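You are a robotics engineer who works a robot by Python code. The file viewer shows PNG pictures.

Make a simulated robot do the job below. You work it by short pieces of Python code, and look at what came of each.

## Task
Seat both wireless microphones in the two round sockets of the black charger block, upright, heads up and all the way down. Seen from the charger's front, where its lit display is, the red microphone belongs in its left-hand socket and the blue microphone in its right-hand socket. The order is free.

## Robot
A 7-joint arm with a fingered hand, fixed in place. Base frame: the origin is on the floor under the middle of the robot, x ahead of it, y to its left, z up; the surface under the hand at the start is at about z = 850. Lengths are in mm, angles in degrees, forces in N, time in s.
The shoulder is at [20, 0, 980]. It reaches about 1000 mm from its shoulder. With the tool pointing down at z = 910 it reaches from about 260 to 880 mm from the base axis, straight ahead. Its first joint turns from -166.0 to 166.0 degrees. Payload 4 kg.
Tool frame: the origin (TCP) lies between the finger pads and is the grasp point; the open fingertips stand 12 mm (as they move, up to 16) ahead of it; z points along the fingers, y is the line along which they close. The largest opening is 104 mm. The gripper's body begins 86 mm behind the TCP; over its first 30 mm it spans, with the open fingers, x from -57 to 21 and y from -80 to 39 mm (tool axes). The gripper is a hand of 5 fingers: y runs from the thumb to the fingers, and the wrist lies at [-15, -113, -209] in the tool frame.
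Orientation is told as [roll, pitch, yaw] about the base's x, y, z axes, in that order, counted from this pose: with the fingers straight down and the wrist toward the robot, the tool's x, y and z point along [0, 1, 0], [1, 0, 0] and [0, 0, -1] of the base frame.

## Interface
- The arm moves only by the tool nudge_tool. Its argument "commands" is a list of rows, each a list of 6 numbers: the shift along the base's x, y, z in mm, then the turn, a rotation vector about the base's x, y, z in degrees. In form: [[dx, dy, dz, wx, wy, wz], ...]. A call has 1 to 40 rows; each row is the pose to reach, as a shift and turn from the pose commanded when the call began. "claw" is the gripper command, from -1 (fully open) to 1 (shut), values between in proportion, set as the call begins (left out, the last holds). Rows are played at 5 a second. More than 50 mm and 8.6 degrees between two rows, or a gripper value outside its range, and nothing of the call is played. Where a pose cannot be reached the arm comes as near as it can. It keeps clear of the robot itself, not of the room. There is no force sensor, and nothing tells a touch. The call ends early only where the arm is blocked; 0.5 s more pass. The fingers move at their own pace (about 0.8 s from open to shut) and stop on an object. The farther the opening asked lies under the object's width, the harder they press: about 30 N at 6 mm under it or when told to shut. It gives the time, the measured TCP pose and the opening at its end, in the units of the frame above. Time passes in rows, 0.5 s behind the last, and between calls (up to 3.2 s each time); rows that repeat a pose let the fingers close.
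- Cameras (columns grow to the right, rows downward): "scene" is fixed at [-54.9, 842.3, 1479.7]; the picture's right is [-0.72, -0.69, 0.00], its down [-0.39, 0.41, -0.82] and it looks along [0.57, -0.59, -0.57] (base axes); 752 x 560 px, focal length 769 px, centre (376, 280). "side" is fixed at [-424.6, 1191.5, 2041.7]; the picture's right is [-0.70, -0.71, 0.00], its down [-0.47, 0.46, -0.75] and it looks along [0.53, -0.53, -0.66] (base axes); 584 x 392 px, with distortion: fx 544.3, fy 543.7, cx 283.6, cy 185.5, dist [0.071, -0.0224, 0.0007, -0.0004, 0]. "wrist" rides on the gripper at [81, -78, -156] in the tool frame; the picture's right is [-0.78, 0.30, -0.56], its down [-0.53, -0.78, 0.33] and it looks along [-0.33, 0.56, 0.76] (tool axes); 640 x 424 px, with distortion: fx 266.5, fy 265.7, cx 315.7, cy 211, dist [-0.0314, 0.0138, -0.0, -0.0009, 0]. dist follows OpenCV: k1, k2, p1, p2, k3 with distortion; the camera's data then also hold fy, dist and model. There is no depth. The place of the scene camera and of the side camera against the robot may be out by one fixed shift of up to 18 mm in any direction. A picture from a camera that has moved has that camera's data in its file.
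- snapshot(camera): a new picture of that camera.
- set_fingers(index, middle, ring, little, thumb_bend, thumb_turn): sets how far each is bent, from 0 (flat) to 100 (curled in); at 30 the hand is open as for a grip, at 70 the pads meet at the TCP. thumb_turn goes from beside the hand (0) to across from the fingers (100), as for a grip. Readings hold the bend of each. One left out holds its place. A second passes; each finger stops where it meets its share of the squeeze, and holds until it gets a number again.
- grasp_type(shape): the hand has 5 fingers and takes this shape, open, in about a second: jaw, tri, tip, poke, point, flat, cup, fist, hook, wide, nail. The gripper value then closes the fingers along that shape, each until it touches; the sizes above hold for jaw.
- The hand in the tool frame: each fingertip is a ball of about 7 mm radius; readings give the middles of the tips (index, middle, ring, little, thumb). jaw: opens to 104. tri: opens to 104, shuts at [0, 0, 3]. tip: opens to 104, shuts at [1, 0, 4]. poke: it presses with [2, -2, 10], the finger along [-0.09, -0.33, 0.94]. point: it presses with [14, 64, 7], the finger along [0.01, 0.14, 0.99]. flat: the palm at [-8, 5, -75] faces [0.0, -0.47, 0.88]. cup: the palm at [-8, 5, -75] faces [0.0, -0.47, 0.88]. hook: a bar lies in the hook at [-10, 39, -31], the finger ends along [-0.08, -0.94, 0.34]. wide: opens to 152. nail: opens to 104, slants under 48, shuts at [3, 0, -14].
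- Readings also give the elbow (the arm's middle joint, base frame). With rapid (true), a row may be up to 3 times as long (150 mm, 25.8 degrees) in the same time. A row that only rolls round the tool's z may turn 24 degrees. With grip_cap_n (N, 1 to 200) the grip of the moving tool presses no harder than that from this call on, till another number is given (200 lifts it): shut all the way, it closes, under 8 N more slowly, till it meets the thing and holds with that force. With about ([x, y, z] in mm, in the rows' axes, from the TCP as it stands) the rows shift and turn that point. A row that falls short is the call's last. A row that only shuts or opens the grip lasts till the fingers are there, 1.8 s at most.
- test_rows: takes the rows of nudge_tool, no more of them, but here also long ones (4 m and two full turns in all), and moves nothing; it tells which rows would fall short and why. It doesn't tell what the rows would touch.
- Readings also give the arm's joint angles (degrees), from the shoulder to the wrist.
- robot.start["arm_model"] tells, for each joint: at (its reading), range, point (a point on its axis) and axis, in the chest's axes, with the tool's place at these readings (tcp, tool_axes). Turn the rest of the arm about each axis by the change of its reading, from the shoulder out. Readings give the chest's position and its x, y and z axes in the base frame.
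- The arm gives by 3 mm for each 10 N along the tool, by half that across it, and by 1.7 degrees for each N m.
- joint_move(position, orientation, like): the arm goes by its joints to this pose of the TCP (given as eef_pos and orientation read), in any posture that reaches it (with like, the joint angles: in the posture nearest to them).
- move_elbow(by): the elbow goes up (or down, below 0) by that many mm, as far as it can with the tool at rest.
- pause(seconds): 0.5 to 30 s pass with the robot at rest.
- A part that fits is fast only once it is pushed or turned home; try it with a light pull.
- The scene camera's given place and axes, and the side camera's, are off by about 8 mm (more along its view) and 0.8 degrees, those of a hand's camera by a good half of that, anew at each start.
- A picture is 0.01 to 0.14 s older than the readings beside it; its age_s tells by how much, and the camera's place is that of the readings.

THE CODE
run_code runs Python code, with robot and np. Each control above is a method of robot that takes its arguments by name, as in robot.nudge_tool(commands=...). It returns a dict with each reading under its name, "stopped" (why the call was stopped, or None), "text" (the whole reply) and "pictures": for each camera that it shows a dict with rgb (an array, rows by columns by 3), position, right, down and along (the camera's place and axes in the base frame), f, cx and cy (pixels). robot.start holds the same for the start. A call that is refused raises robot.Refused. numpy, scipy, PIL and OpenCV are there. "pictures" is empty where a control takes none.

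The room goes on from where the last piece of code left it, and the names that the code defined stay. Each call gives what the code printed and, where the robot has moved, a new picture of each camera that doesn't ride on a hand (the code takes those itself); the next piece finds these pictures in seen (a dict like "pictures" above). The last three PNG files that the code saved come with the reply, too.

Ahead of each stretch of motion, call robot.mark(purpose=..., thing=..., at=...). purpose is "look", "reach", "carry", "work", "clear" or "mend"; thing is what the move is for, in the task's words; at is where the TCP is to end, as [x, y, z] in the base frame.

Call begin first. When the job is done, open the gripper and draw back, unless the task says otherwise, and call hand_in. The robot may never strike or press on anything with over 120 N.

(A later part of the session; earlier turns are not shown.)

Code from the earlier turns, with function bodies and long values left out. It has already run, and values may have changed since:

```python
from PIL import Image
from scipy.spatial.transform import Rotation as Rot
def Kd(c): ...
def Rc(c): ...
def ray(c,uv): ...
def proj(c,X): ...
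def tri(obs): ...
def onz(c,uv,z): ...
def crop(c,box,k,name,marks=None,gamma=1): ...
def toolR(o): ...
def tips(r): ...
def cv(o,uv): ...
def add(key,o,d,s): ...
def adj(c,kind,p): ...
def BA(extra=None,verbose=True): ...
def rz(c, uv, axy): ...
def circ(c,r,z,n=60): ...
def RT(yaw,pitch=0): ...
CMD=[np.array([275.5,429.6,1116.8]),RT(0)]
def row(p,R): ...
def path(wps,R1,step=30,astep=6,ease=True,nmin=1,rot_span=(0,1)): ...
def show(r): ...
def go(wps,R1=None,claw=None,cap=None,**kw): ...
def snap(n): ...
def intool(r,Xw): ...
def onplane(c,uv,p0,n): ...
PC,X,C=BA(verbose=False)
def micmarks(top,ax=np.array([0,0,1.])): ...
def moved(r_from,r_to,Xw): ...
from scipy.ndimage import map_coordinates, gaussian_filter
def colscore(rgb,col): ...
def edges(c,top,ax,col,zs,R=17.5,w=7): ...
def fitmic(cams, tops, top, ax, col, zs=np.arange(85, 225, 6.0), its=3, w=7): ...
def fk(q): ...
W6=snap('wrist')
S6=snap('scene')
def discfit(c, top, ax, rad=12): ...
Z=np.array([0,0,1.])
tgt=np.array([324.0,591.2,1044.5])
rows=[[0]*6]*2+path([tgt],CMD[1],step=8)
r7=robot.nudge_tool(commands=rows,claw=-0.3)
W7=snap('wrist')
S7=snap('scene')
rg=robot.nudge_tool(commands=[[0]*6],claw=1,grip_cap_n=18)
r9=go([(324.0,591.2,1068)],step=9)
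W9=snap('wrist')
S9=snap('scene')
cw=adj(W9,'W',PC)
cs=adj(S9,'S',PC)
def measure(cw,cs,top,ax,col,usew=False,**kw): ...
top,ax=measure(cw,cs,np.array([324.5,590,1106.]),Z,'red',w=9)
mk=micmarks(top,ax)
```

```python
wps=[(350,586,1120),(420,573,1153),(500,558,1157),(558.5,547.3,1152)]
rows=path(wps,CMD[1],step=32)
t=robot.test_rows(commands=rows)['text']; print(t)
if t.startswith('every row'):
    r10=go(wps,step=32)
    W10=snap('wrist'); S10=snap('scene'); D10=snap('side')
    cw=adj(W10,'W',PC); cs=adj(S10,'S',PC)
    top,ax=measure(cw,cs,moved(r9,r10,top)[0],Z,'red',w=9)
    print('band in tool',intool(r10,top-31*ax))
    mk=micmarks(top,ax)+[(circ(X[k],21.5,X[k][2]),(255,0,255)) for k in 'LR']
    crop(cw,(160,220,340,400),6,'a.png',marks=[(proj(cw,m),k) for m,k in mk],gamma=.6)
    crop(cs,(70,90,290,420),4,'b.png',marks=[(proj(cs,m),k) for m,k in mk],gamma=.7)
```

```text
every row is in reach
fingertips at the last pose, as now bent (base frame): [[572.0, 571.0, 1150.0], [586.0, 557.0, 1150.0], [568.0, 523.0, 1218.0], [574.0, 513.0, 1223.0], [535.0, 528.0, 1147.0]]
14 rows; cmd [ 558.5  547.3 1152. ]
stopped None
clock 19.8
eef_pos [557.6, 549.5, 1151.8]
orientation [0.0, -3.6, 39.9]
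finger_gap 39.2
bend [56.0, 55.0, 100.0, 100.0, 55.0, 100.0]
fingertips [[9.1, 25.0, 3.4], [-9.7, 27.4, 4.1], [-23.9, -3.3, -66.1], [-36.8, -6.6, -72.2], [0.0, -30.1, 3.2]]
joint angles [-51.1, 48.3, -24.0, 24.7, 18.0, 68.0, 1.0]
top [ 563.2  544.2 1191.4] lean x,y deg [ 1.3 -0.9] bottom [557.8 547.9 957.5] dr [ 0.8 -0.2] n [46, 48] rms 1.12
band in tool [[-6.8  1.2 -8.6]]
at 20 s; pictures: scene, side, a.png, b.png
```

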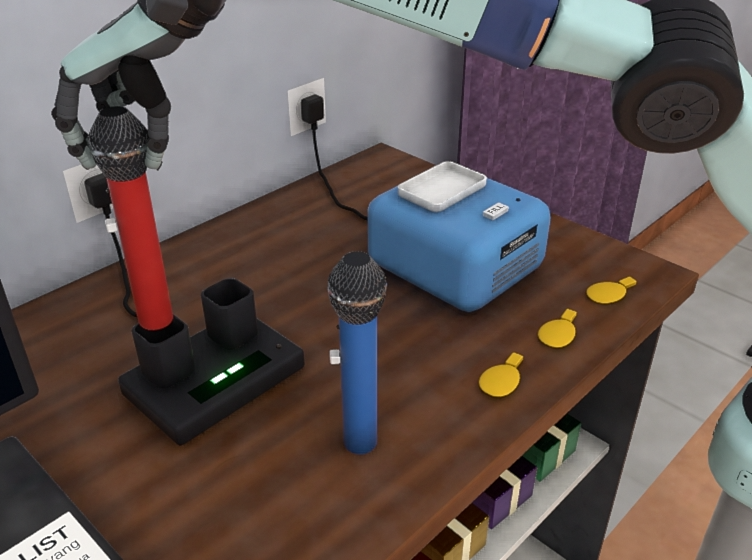

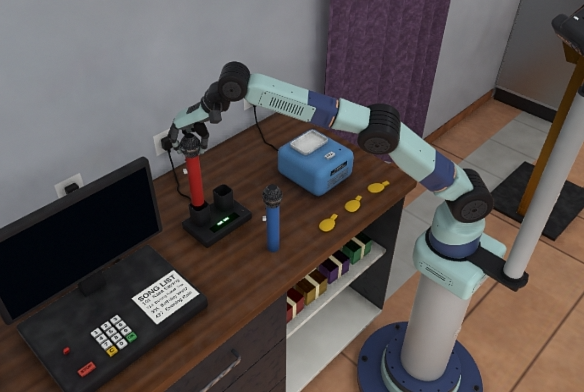

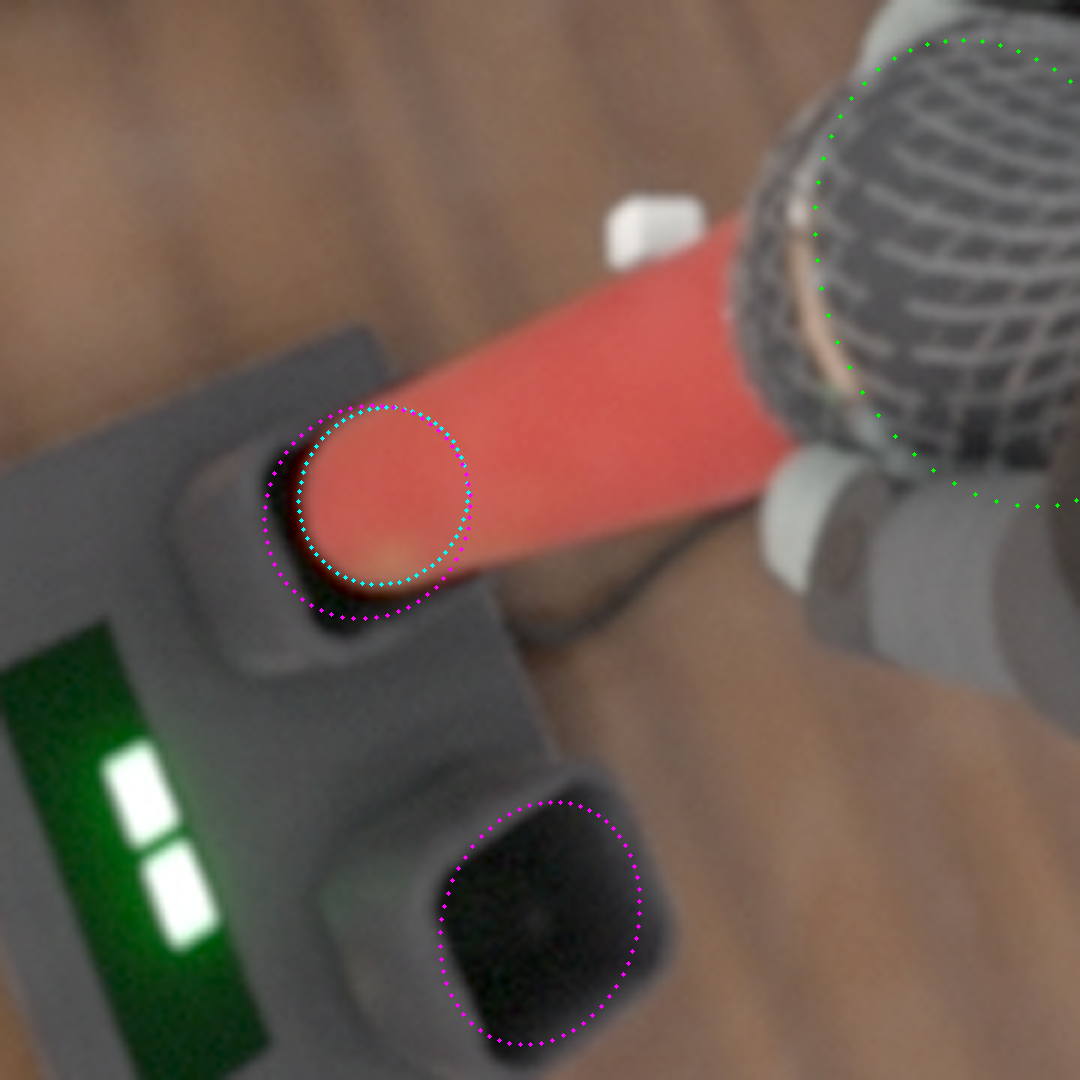

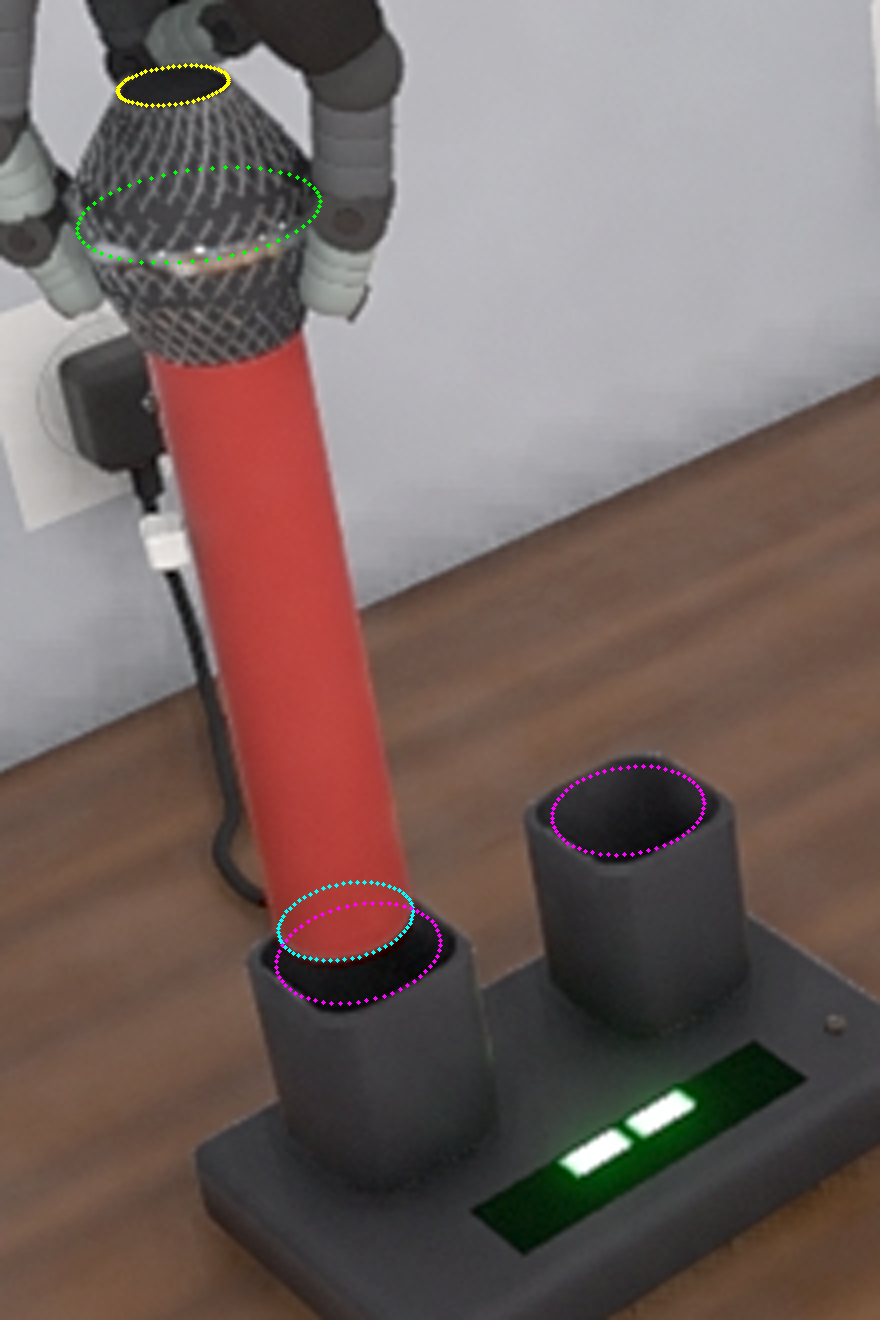

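```python
def redstat(I,col='red',box=(150,200,330,400)):
    m=colscore(I['rgb'],col)>.25; k=np.zeros_like(m); k[box[1]:box[3],box[0]:box[2]]=1; m&=k
    return int(m.sum()),np.argwhere(m).mean(0)[::-1].round(2).tolist()
print(redstat(W9),redstat(W10))
r11=go([(558.3,545.6,1144),(558.3,545.4,1118)],step=8)
W11=snap('wrist'); S11=snap('scene')
print(redstat(W11))
cw=adj(W11,'W',PC); cs=adj(S11,'S',PC)
top,ax=measure(cw,cs,moved(r10,r11,top)[0],Z,'red',zs=np.arange(85,195,5.))
print('band in tool',intool(r11,top-31*ax))
mk=[(circ(X[k],21.5,X[k][2]),(255,0,255)) for k in 'LR']
crop(cw,(160,220,340,400),6,'a.png',marks=[(proj(cw,m),k) for m,k in mk],gamma=.6)
crop(cs,(110,265,320,450),6,'b.png',gamma=.6)
```

```text
(2849, [250.73, 292.31]) (2956, [250.0, 292.49])
7 rows; cmd [ 558.3  545.4 1118. ]
stopped None
clock 21.6
eef_pos [558.5, 546.2, 1118.6]
orientation [0.0, -3.6, 39.9]
finger_gap 39.1
bend [56.0, 55.0, 100.0, 100.0, 55.0, 100.0]
fingertips [[9.1, 25.0, 3.4], [-8.5, 27.0, 4.3], [-23.9, -3.3, -66.1], [-36.8, -6.6, -72.2], [0.0, -30.1, 3.2]]
joint angles [-53.2, 45.4, -23.9, 35.6, 17.4, 60.4, -0.6]
(2858, [251.63, 291.22])
top [ 564.   540.9 1156.8] lean x,y deg [ 1.8 -1.1] bottom [556.9 545.5 922.9] dr [1.2 0.1] n [43, 44] rms 1.19
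band in tool [[-6.5  0.9 -7.2]]
at 22 s; pictures: scene, side, a.png, b.png
```

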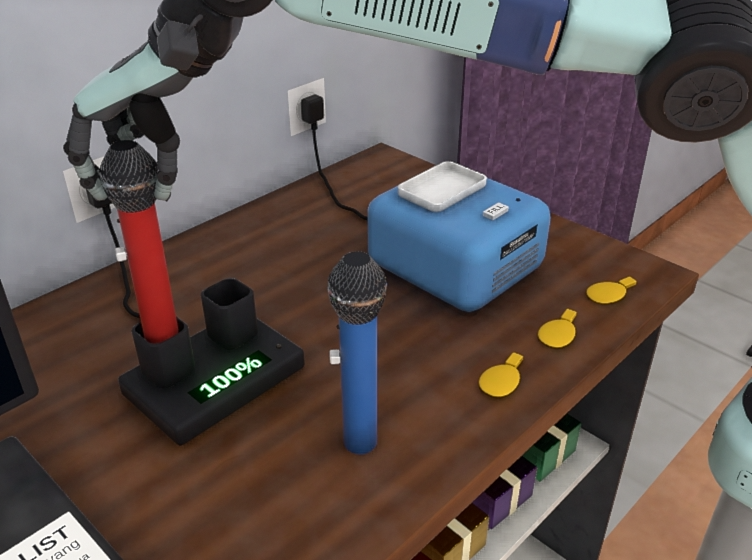

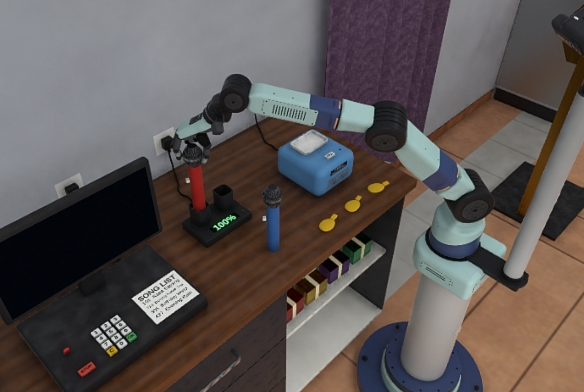

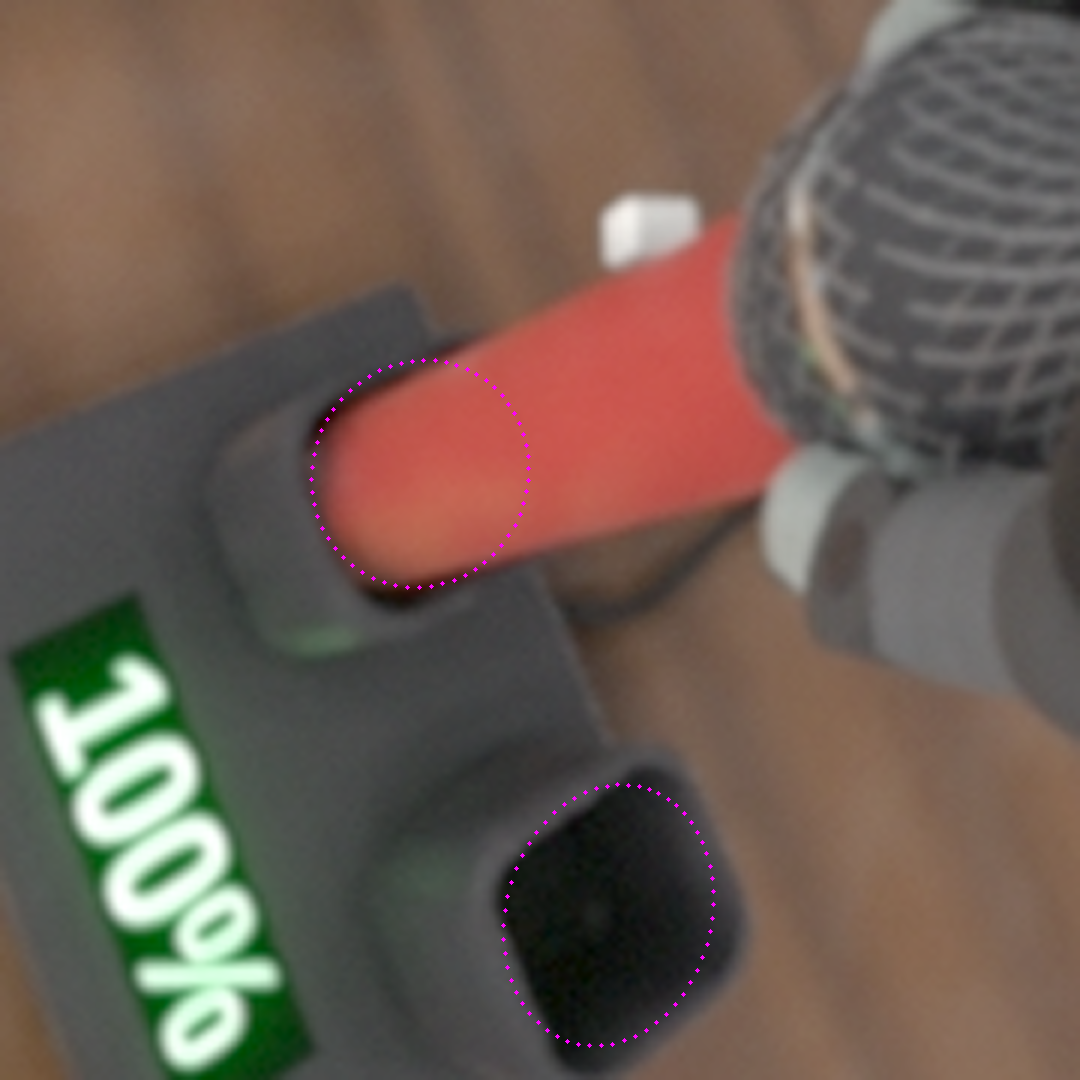

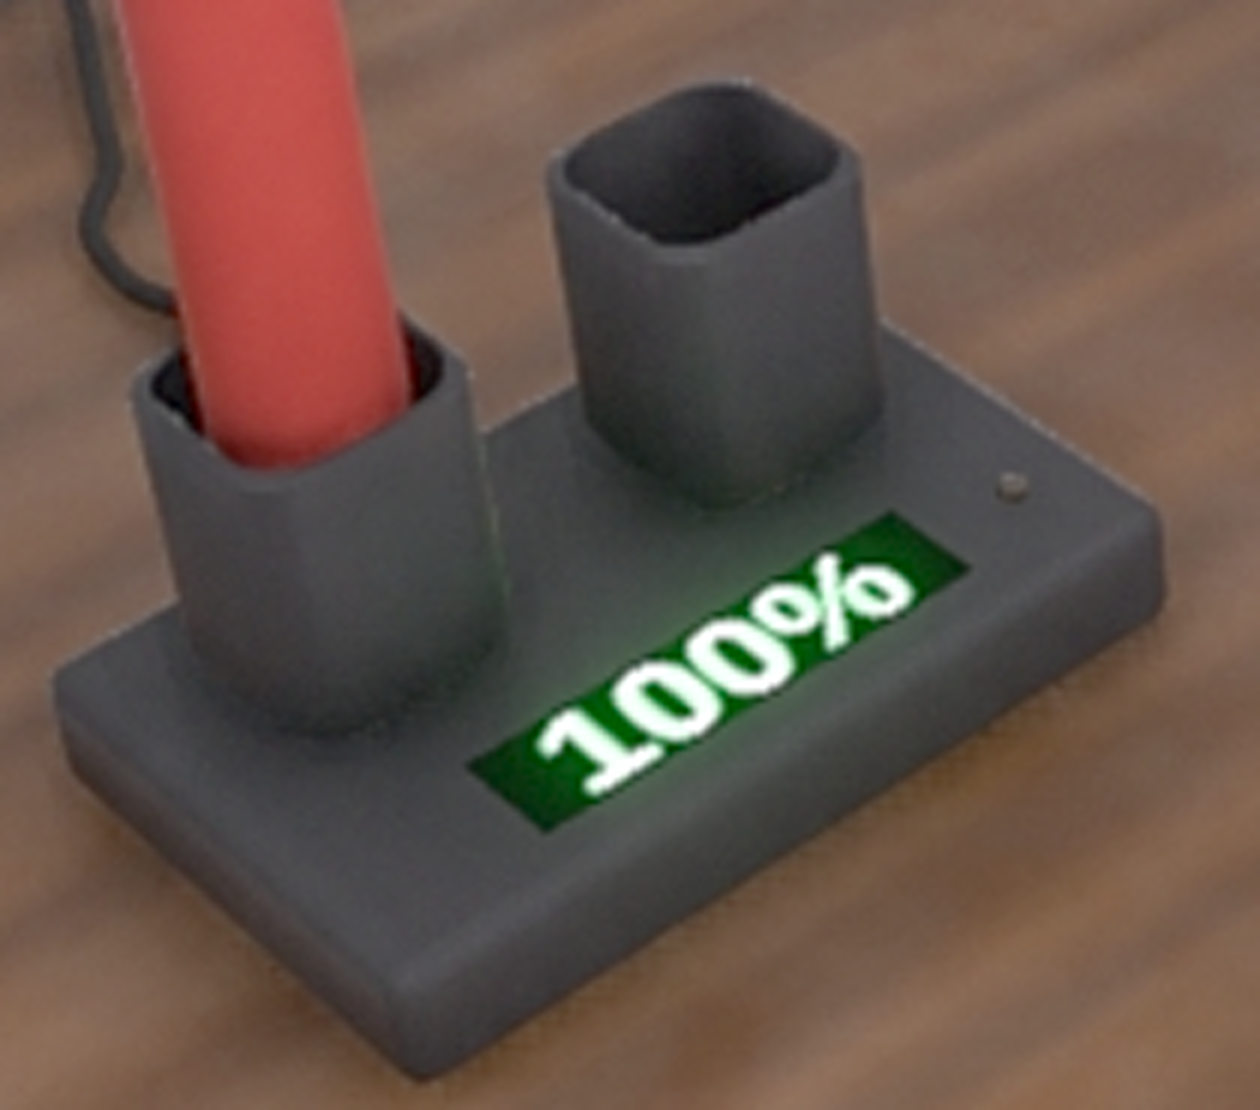

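```python
r12=go([(558.2,545.6,1071.5)],step=9)
W12=snap('wrist'); S12=snap('scene')
cw=adj(W12,'W',PC); cs=adj(S12,'S',PC)
print('cam dz',W12['position']-W11['position'],fk(r12['joint angles'])[0],fk(r11['joint angles'])[0])
top12,ax=measure(cw,cs,moved(r11,r12,top)[0],Z,'red',zs=np.arange(85,150,4.))
def topon(cs,xy,z0):
    uv=discfit(cs,np.r_[xy,z0],Z); return uv,rz(cs,uv,xy)
print(topon(adj(S11,'S',PC),X['L'][:2],1159),topon(cs,X['L'][:2],1114))
a=crop(W11,(160,190,400,380),4,'a.png',gamma=.6); b=crop(W12,(160,190,400,380),4,'a.png',gamma=.6)
Image.fromarray(np.vstack([a,b])).save('a.png')
crop(cs,(60,130,320,450),4,'b.png',gamma=.7)
```

```text
8 rows; cmd [ 558.2  545.6 1071.5]
stopped None
clock 23.5
eef_pos [558.2, 546.0, 1076.4]
orientation [0.0, -4.0, 39.9]
finger_gap 38.3
bend [56.0, 55.0, 100.0, 100.0, 55.0, 100.0]
fingertips [[9.1, 25.0, 3.4], [-8.1, 26.2, 4.7], [-23.9, -3.3, -66.1], [-36.8, -6.6, -72.2], [1.6, -30.4, 2.9]]
joint angles [-55.5, 44.5, -25.3, 44.2, 19.0, 53.0, -2.2]
cam dz [  0.1   0.7 -43.5] [ 557.3  547.3 1076.7] [ 558.5  545.3 1118.2]
top [ 562.3  542.8 1116.7] lean x,y deg [ 2.8 -1.6] bottom [551.  549.3 883. ] dr [0.5 0.1] n [33, 34] rms 1.74
(array([122.9, 144.8]), (np.float64(1.8), np.float64(1160.2))) (array([130.3, 184.4]), (np.float64(1.0), np.float64(1119.5)))
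at 24 s; pictures: scene, side, a.png, b.png
```

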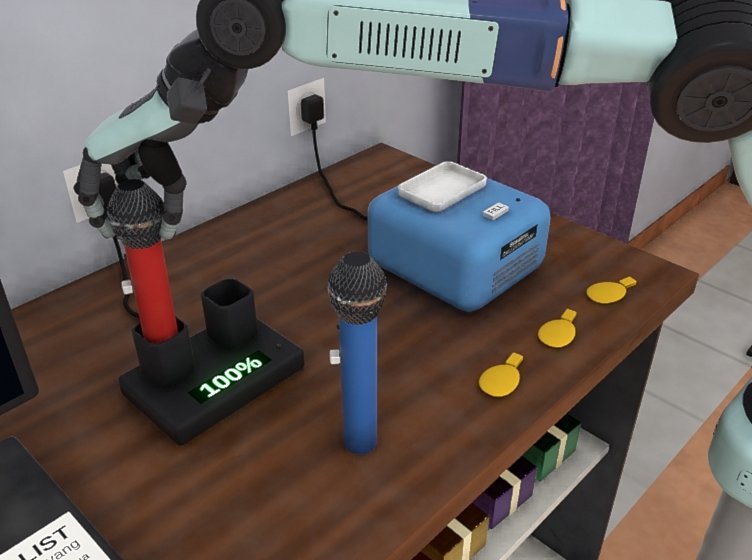

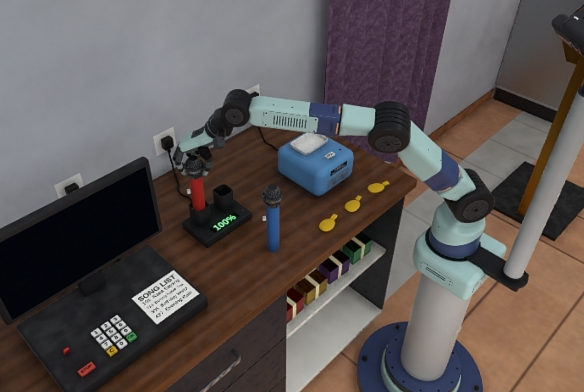

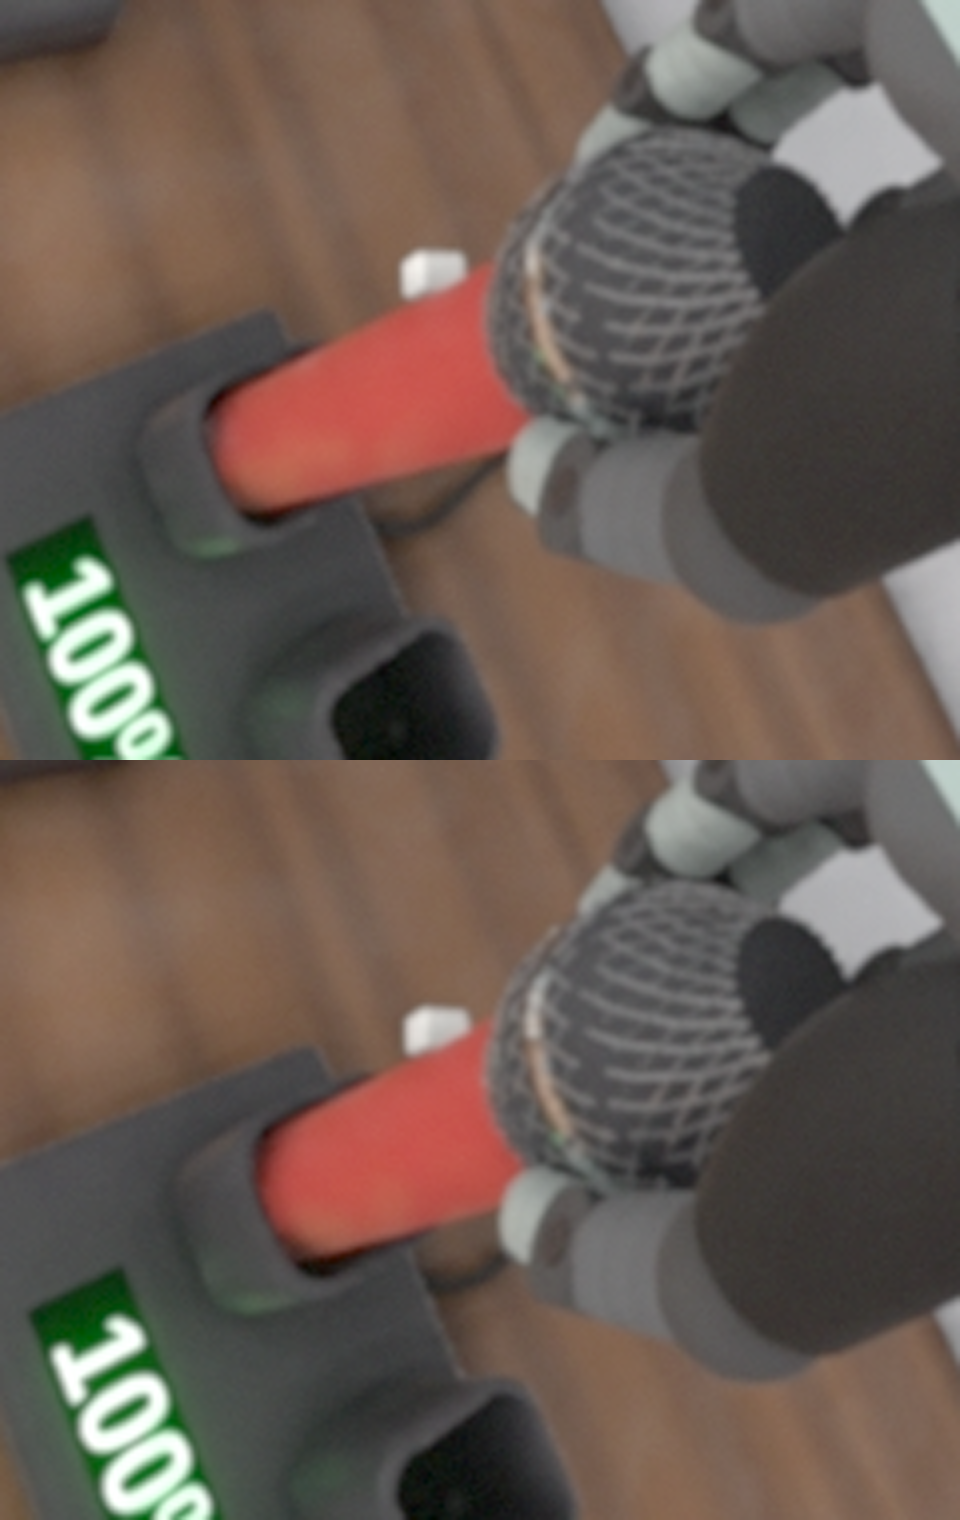

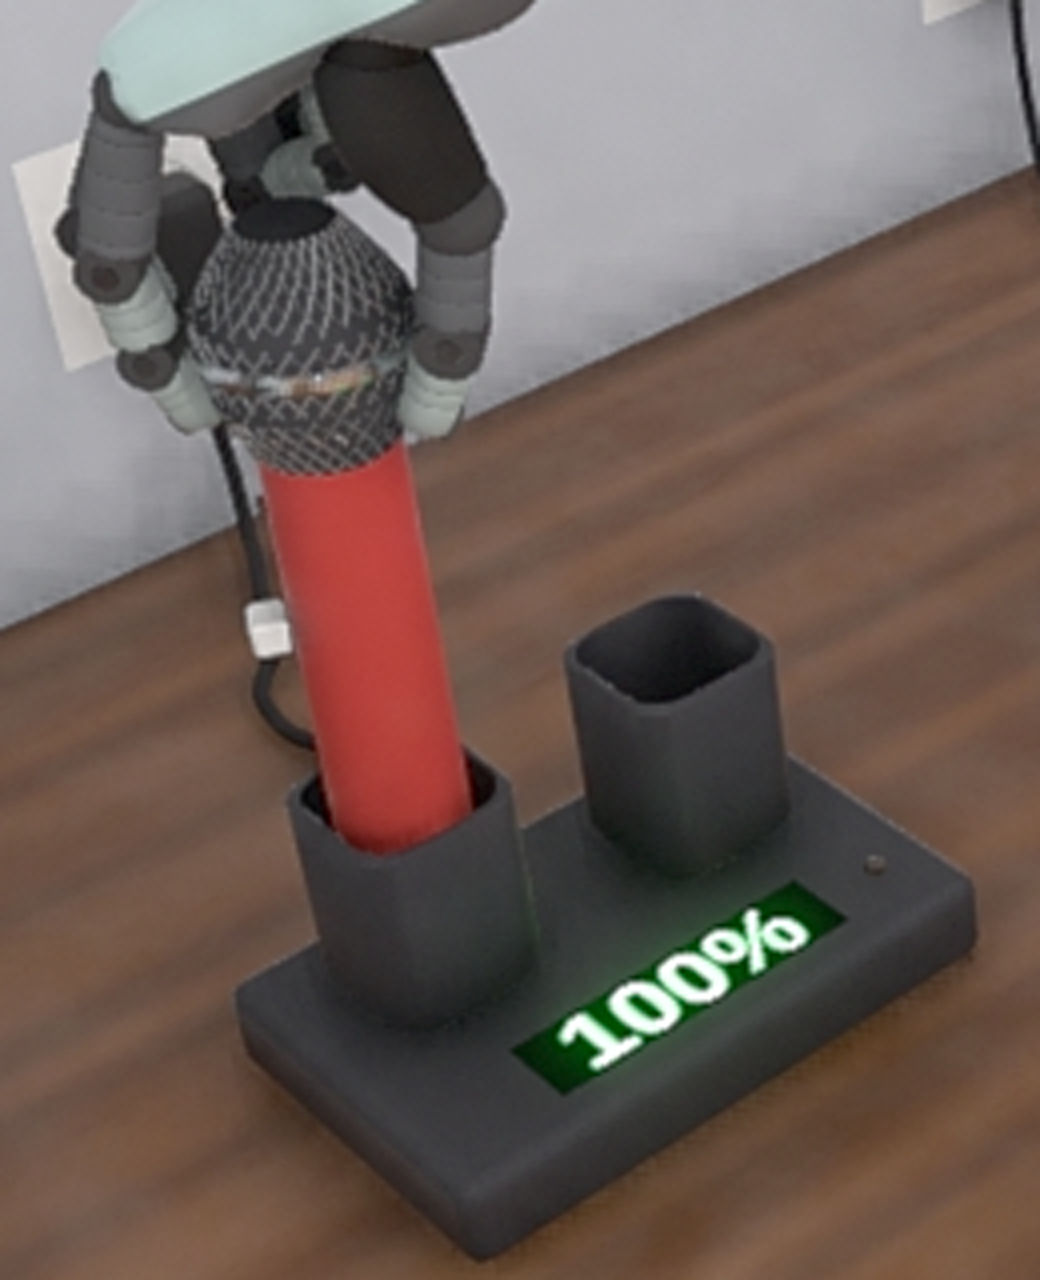

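```python
robot.mark(purpose='clear',thing='red microphone',at=[552,543,1148])
tgt=np.array([552,543,1148.])
rows=[[0,0,3,0,0,0],[0,0,5,0,0,0]]
base=CMD[0].copy(); CMD[0]=base+[0,0,5]
rows+=[[q[0],q[1],q[2]+5]+q[3:] for q in path([(558.2,545.6,1120),tgt],CMD[1],step=22)]
r13=robot.nudge_tool(commands=rows,claw=-0.55); CMD[0]=tgt; show(r13)
W13=snap('wrist'); S13=snap('scene')
cw=adj(W13,'W',PC); cs=adj(S13,'S',PC)
topR,axR=measure(cw,cs,np.r_[X['L'][:2],1118.5],Z,'red',usew=True,zs=np.arange(85,150,4.))
print(topon(cs,X['L'][:2],1118))
mk=micmarks(topR,axR)[:2]
crop(cw,(160,190,400,424),4,'a.png',marks=[(proj(cw,m),k) for m,k in mk],gamma=.6)
crop(cs,(60,130,320,450),4,'b.png',marks=[(proj(cs,m),k) for m,k in mk],gamma=.7)
```

```text
stopped None
clock 25.5
eef_pos [552.6, 544.4, 1149.6]
orientation [0.0, -3.6, 39.8]
finger_gap 81.0
bend [39.0, 39.0, 95.0, 97.0, 39.0, 98.0]
fingertips [[9.2, 47.0, 4.0], [-7.4, 48.2, 4.2], [-25.3, -7.5, -56.1], [-35.9, -9.4, -62.2], [-0.2, -49.5, 2.9]]
joint angles [-52.7, 45.8, -24.9, 30.0, 18.2, 65.4, 0.2]
top [ 556.7  546.4 1118.4] lean x,y deg [-1.4  0.4] bottom [562.3 544.7 884.4] dr [1.6 0.1] n [25, 34] rms 0.9
(array([128.7, 185.9]), (np.float64(0.7), np.float64(1118.1)))
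at 25 s; pictures: scene, side, a.png, b.png
```

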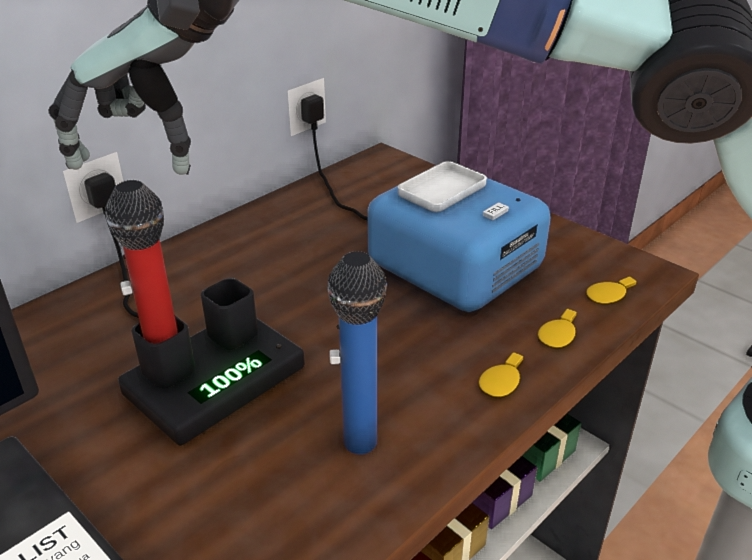

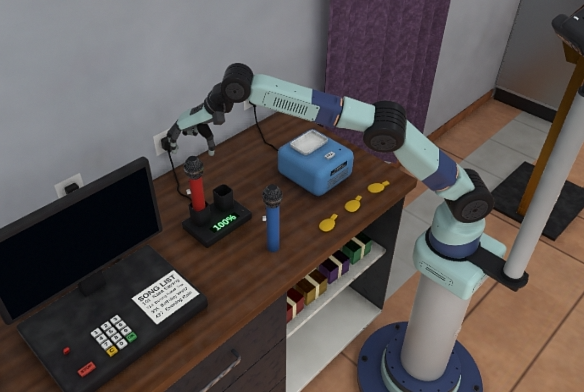

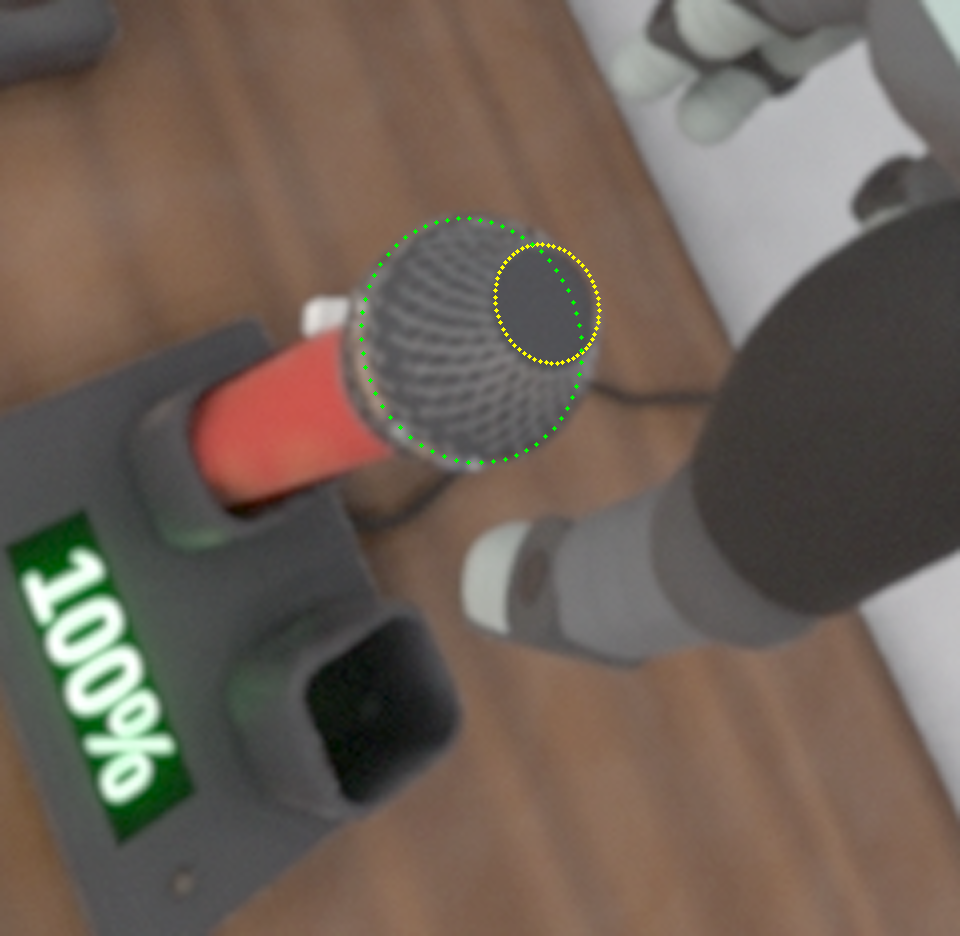

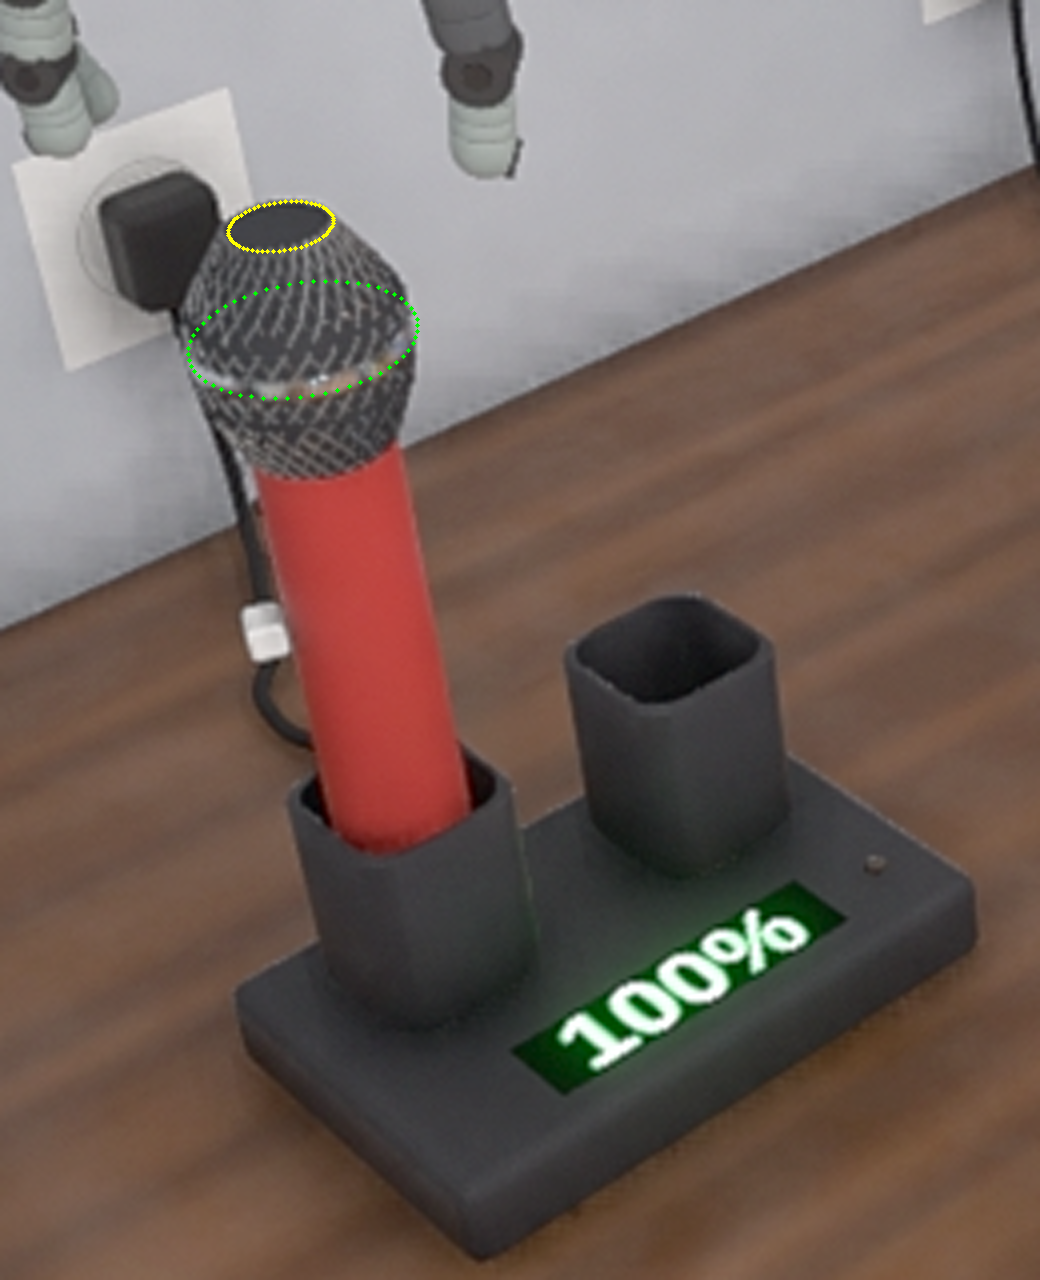

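```python
robot.mark(purpose='reach',thing='blue microphone',at=[350,451,1045])
wps=[(455,499,1151),(375,463,1138),(350.4,451.2,1105),(350.4,451.2,1044.5)]
rows=path(wps,RT(30,3.6),step=30); print((np.array(rows)[:,:3]+CMD[0]).round(0).tolist())
r14=go(wps,RT(30,3.6),step=30,rot_span=(0,.7))
W14=snap('wrist'); S14=snap('scene')
cw=adj(W14,'W',PC); cs=adj(S14,'S',PC)
print('band in tool',intool(r14,X['bluetop']-31*Z))
mk=micmarks(X['bluetop'])
crop(cw,(160,160,400,380),5,'a.png',marks=[(proj(cw,m),k) for m,k in mk],gamma=.7)
crop(cs,(270,200,450,470),4,'b.png',marks=[(proj(cs,m),k) for m,k in mk],gamma=.7)
```

```text
[[549.0, 541.0, 1148.0], [539.0, 537.0, 1149.0], [524.0, 530.0, 1150.0], [504.0, 521.0, 1151.0], [481.0, 511.0, 1151.0], [456.0, 500.0, 1151.0], [429.0, 487.0, 1150.0], [400.0, 474.0, 1145.0], [376.0, 464.0, 1138.0], [356.0, 454.0, 1121.0], [350.0, 451.0, 1098.0], [350.0, 451.0, 1078.0], [350.0, 451.0, 1060.0], [350.0, 451.0, 1049.0], [350.0, 451.0, 1044.0]]
15 rows; cmd [ 350.4  451.2 1044.5]
stopped None
clock 29.0
eef_pos [350.7, 452.3, 1045.2]
orientation [0.1, -3.7, 30.2]
finger_gap 81.0
bend [39.0, 39.0, 95.0, 97.0, 39.0, 98.0]
fingertips [[9.2, 47.0, 4.0], [-7.4, 48.2, 4.2], [-25.3, -7.5, -56.1], [-35.9, -9.4, -62.2], [-0.2, -49.5, 2.9]]
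joint angles [-90.9, 14.0, -38.3, 94.8, -13.3, 37.6, 34.0]
band in tool [[-1.2 -1.4 -9.5]]
at 29 s; pictures: scene, side, a.png, b.png
```

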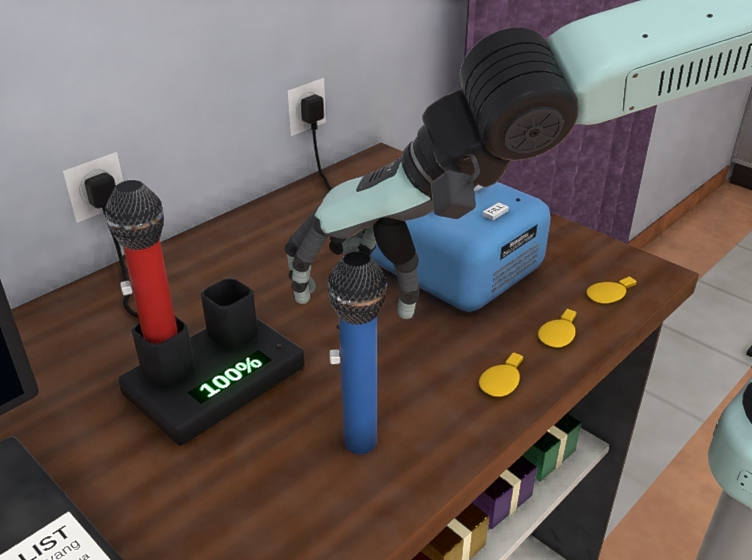

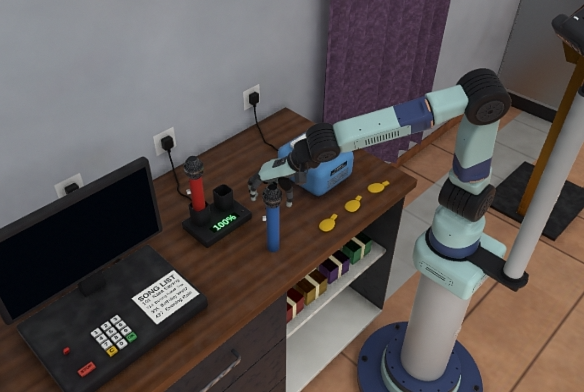

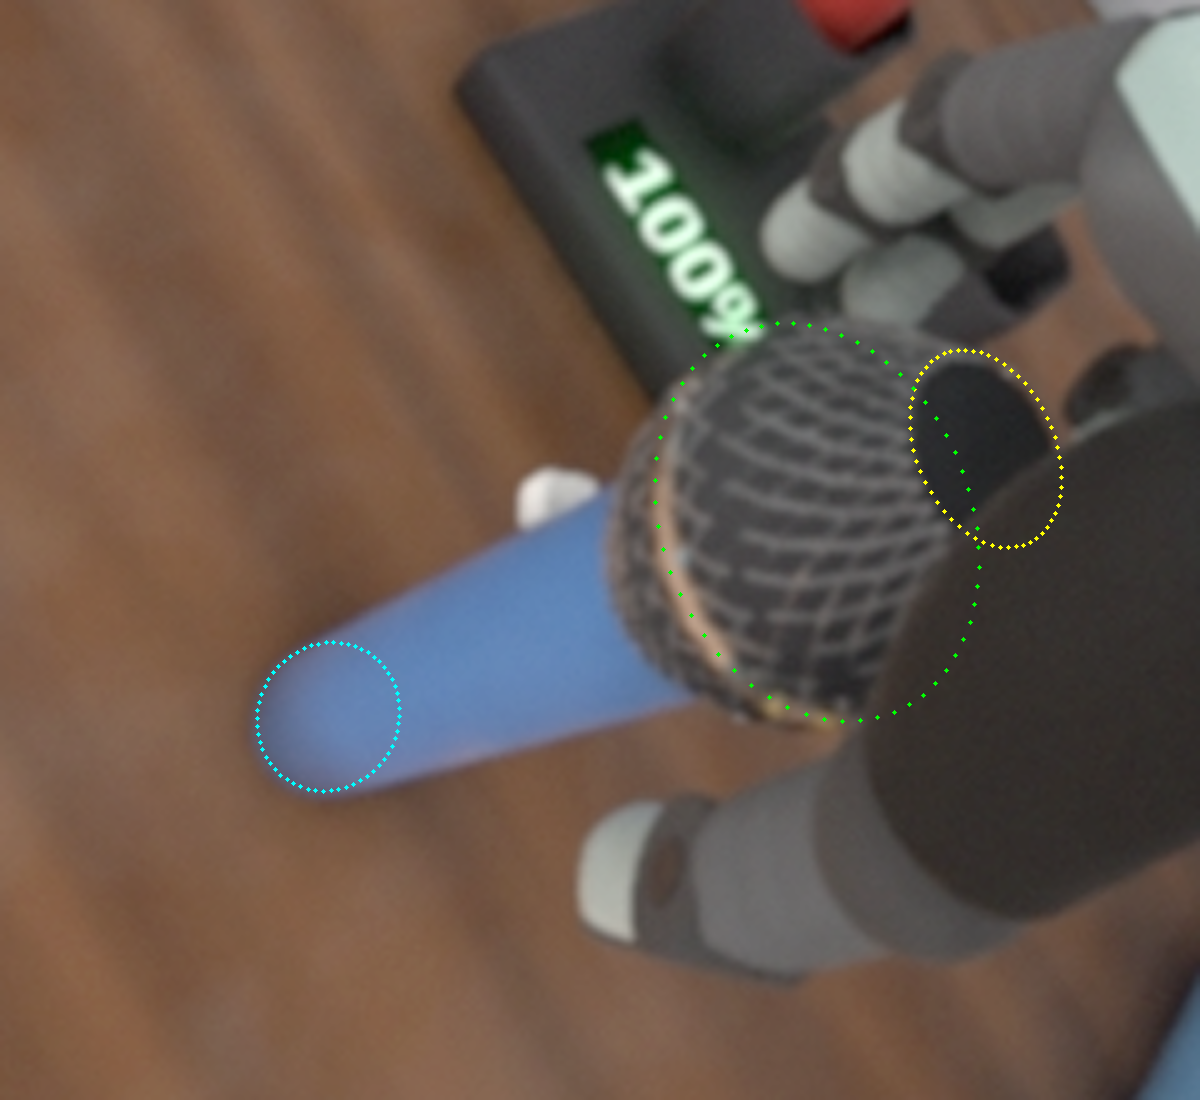

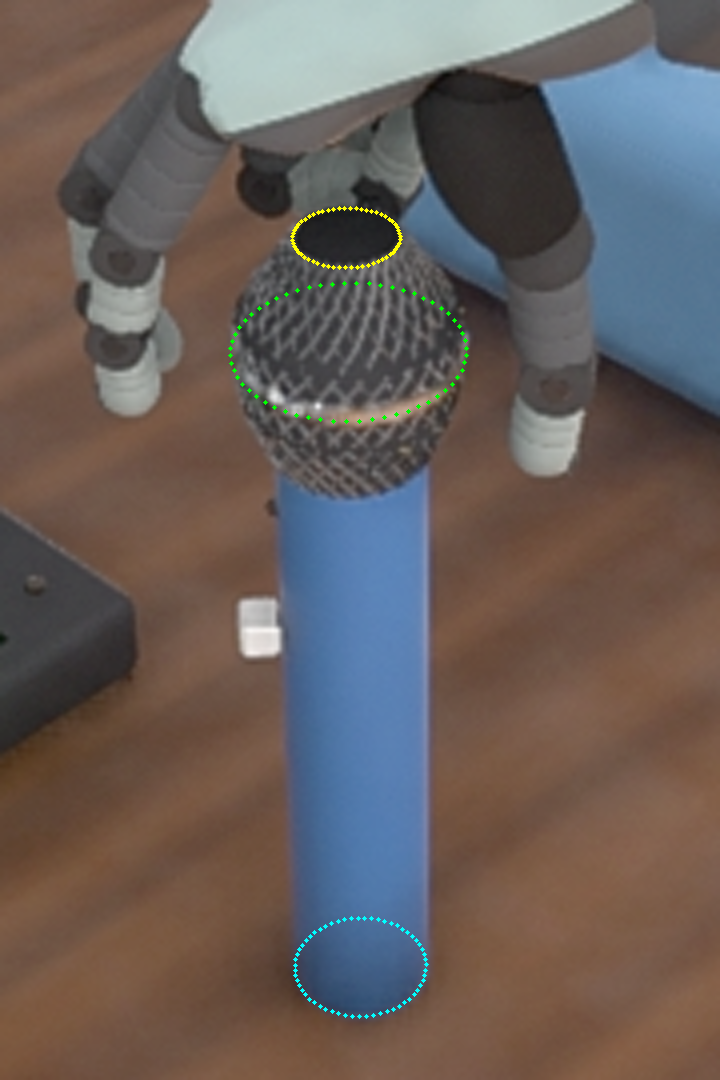

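```python
rg=robot.nudge_tool(commands=[[0]*6],claw=1,grip_cap_n=18); show(rg)
W15=snap('wrist'); print(redstat(W14,'blue'),redstat(W15,'blue'))
if 37<rg['finger_gap']<42.5:
    robot.mark(purpose='carry',thing='blue microphone',at=[559,457,1075])
    r16=go([(351,451.2,1075),(372,451.8,1125),(435,453.5,1153),(505,455.5,1157),(558.6,456.5,1152)],step=30)
    W16=snap('wrist'); S16=snap('scene'); print(redstat(W16,'blue'))
    cw=adj(W16,'W',PC); cs=adj(S16,'S',PC)
    top,ax=measure(cw,cs,moved(r14,r16,X['bluetop'])[0],Z,'blue',w=8)
    mk=micmarks(top,ax)+[(circ(X[k],21.5,X[k][2]),(255,0,255)) for k in 'R']
    crop(cw,(160,220,340,400),6,'a.png',marks=[(proj(cw,m),k) for m,k in mk],gamma=.6)
    crop(cs,(90,50,310,380),4,'b.png',marks=[(proj(cs,m),k) for m,k in mk],gamma=.7)
```

```text
stopped None
clock 31.8
eef_pos [350.6, 452.3, 1045.2]
orientation [0.0, -3.7, 30.2]
finger_gap 39.4
bend [56.0, 55.0, 100.0, 100.0, 55.0, 100.0]
fingertips [[8.8, 25.9, 4.0], [-8.4, 27.9, 4.2], [-24.9, -5.6, -63.9], [-35.6, -7.6, -68.6], [0.1, -29.4, 3.7]]
joint angles [-90.9, 14.0, -38.3, 94.8, -13.3, 37.6, 34.1]
(1461, [258.73, 288.9]) (1596, [259.28, 287.67])
14 rows; cmd [ 558.6  456.5 1152. ]
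stopped None
clock 35.8
eef_pos [559.7, 458.5, 1151.0]
orientation [0.1, -3.7, 30.2]
finger_gap 39.3
bend [56.0, 55.0, 100.0, 100.0, 55.0, 100.0]
fingertips [[8.8, 24.4, 4.5], [-8.4, 27.9, 4.2], [-24.3, -5.4, -64.7], [-36.8, -6.2, -71.3], [0.5, -29.4, 3.0]]
joint angles [-55.8, 34.6, -30.7, 49.8, 15.3, 58.5, 2.8]
(2200, [251.33, 290.89])
top [ 567.1  450.3 1191.9] lean x,y deg [ 3.5 -2.3] bottom [552.6 459.6 958.6] dr [ 0.9 -0.2] n [48, 48] rms 1.51
at 36 s; pictures: scene, side, a.png, b.png
```

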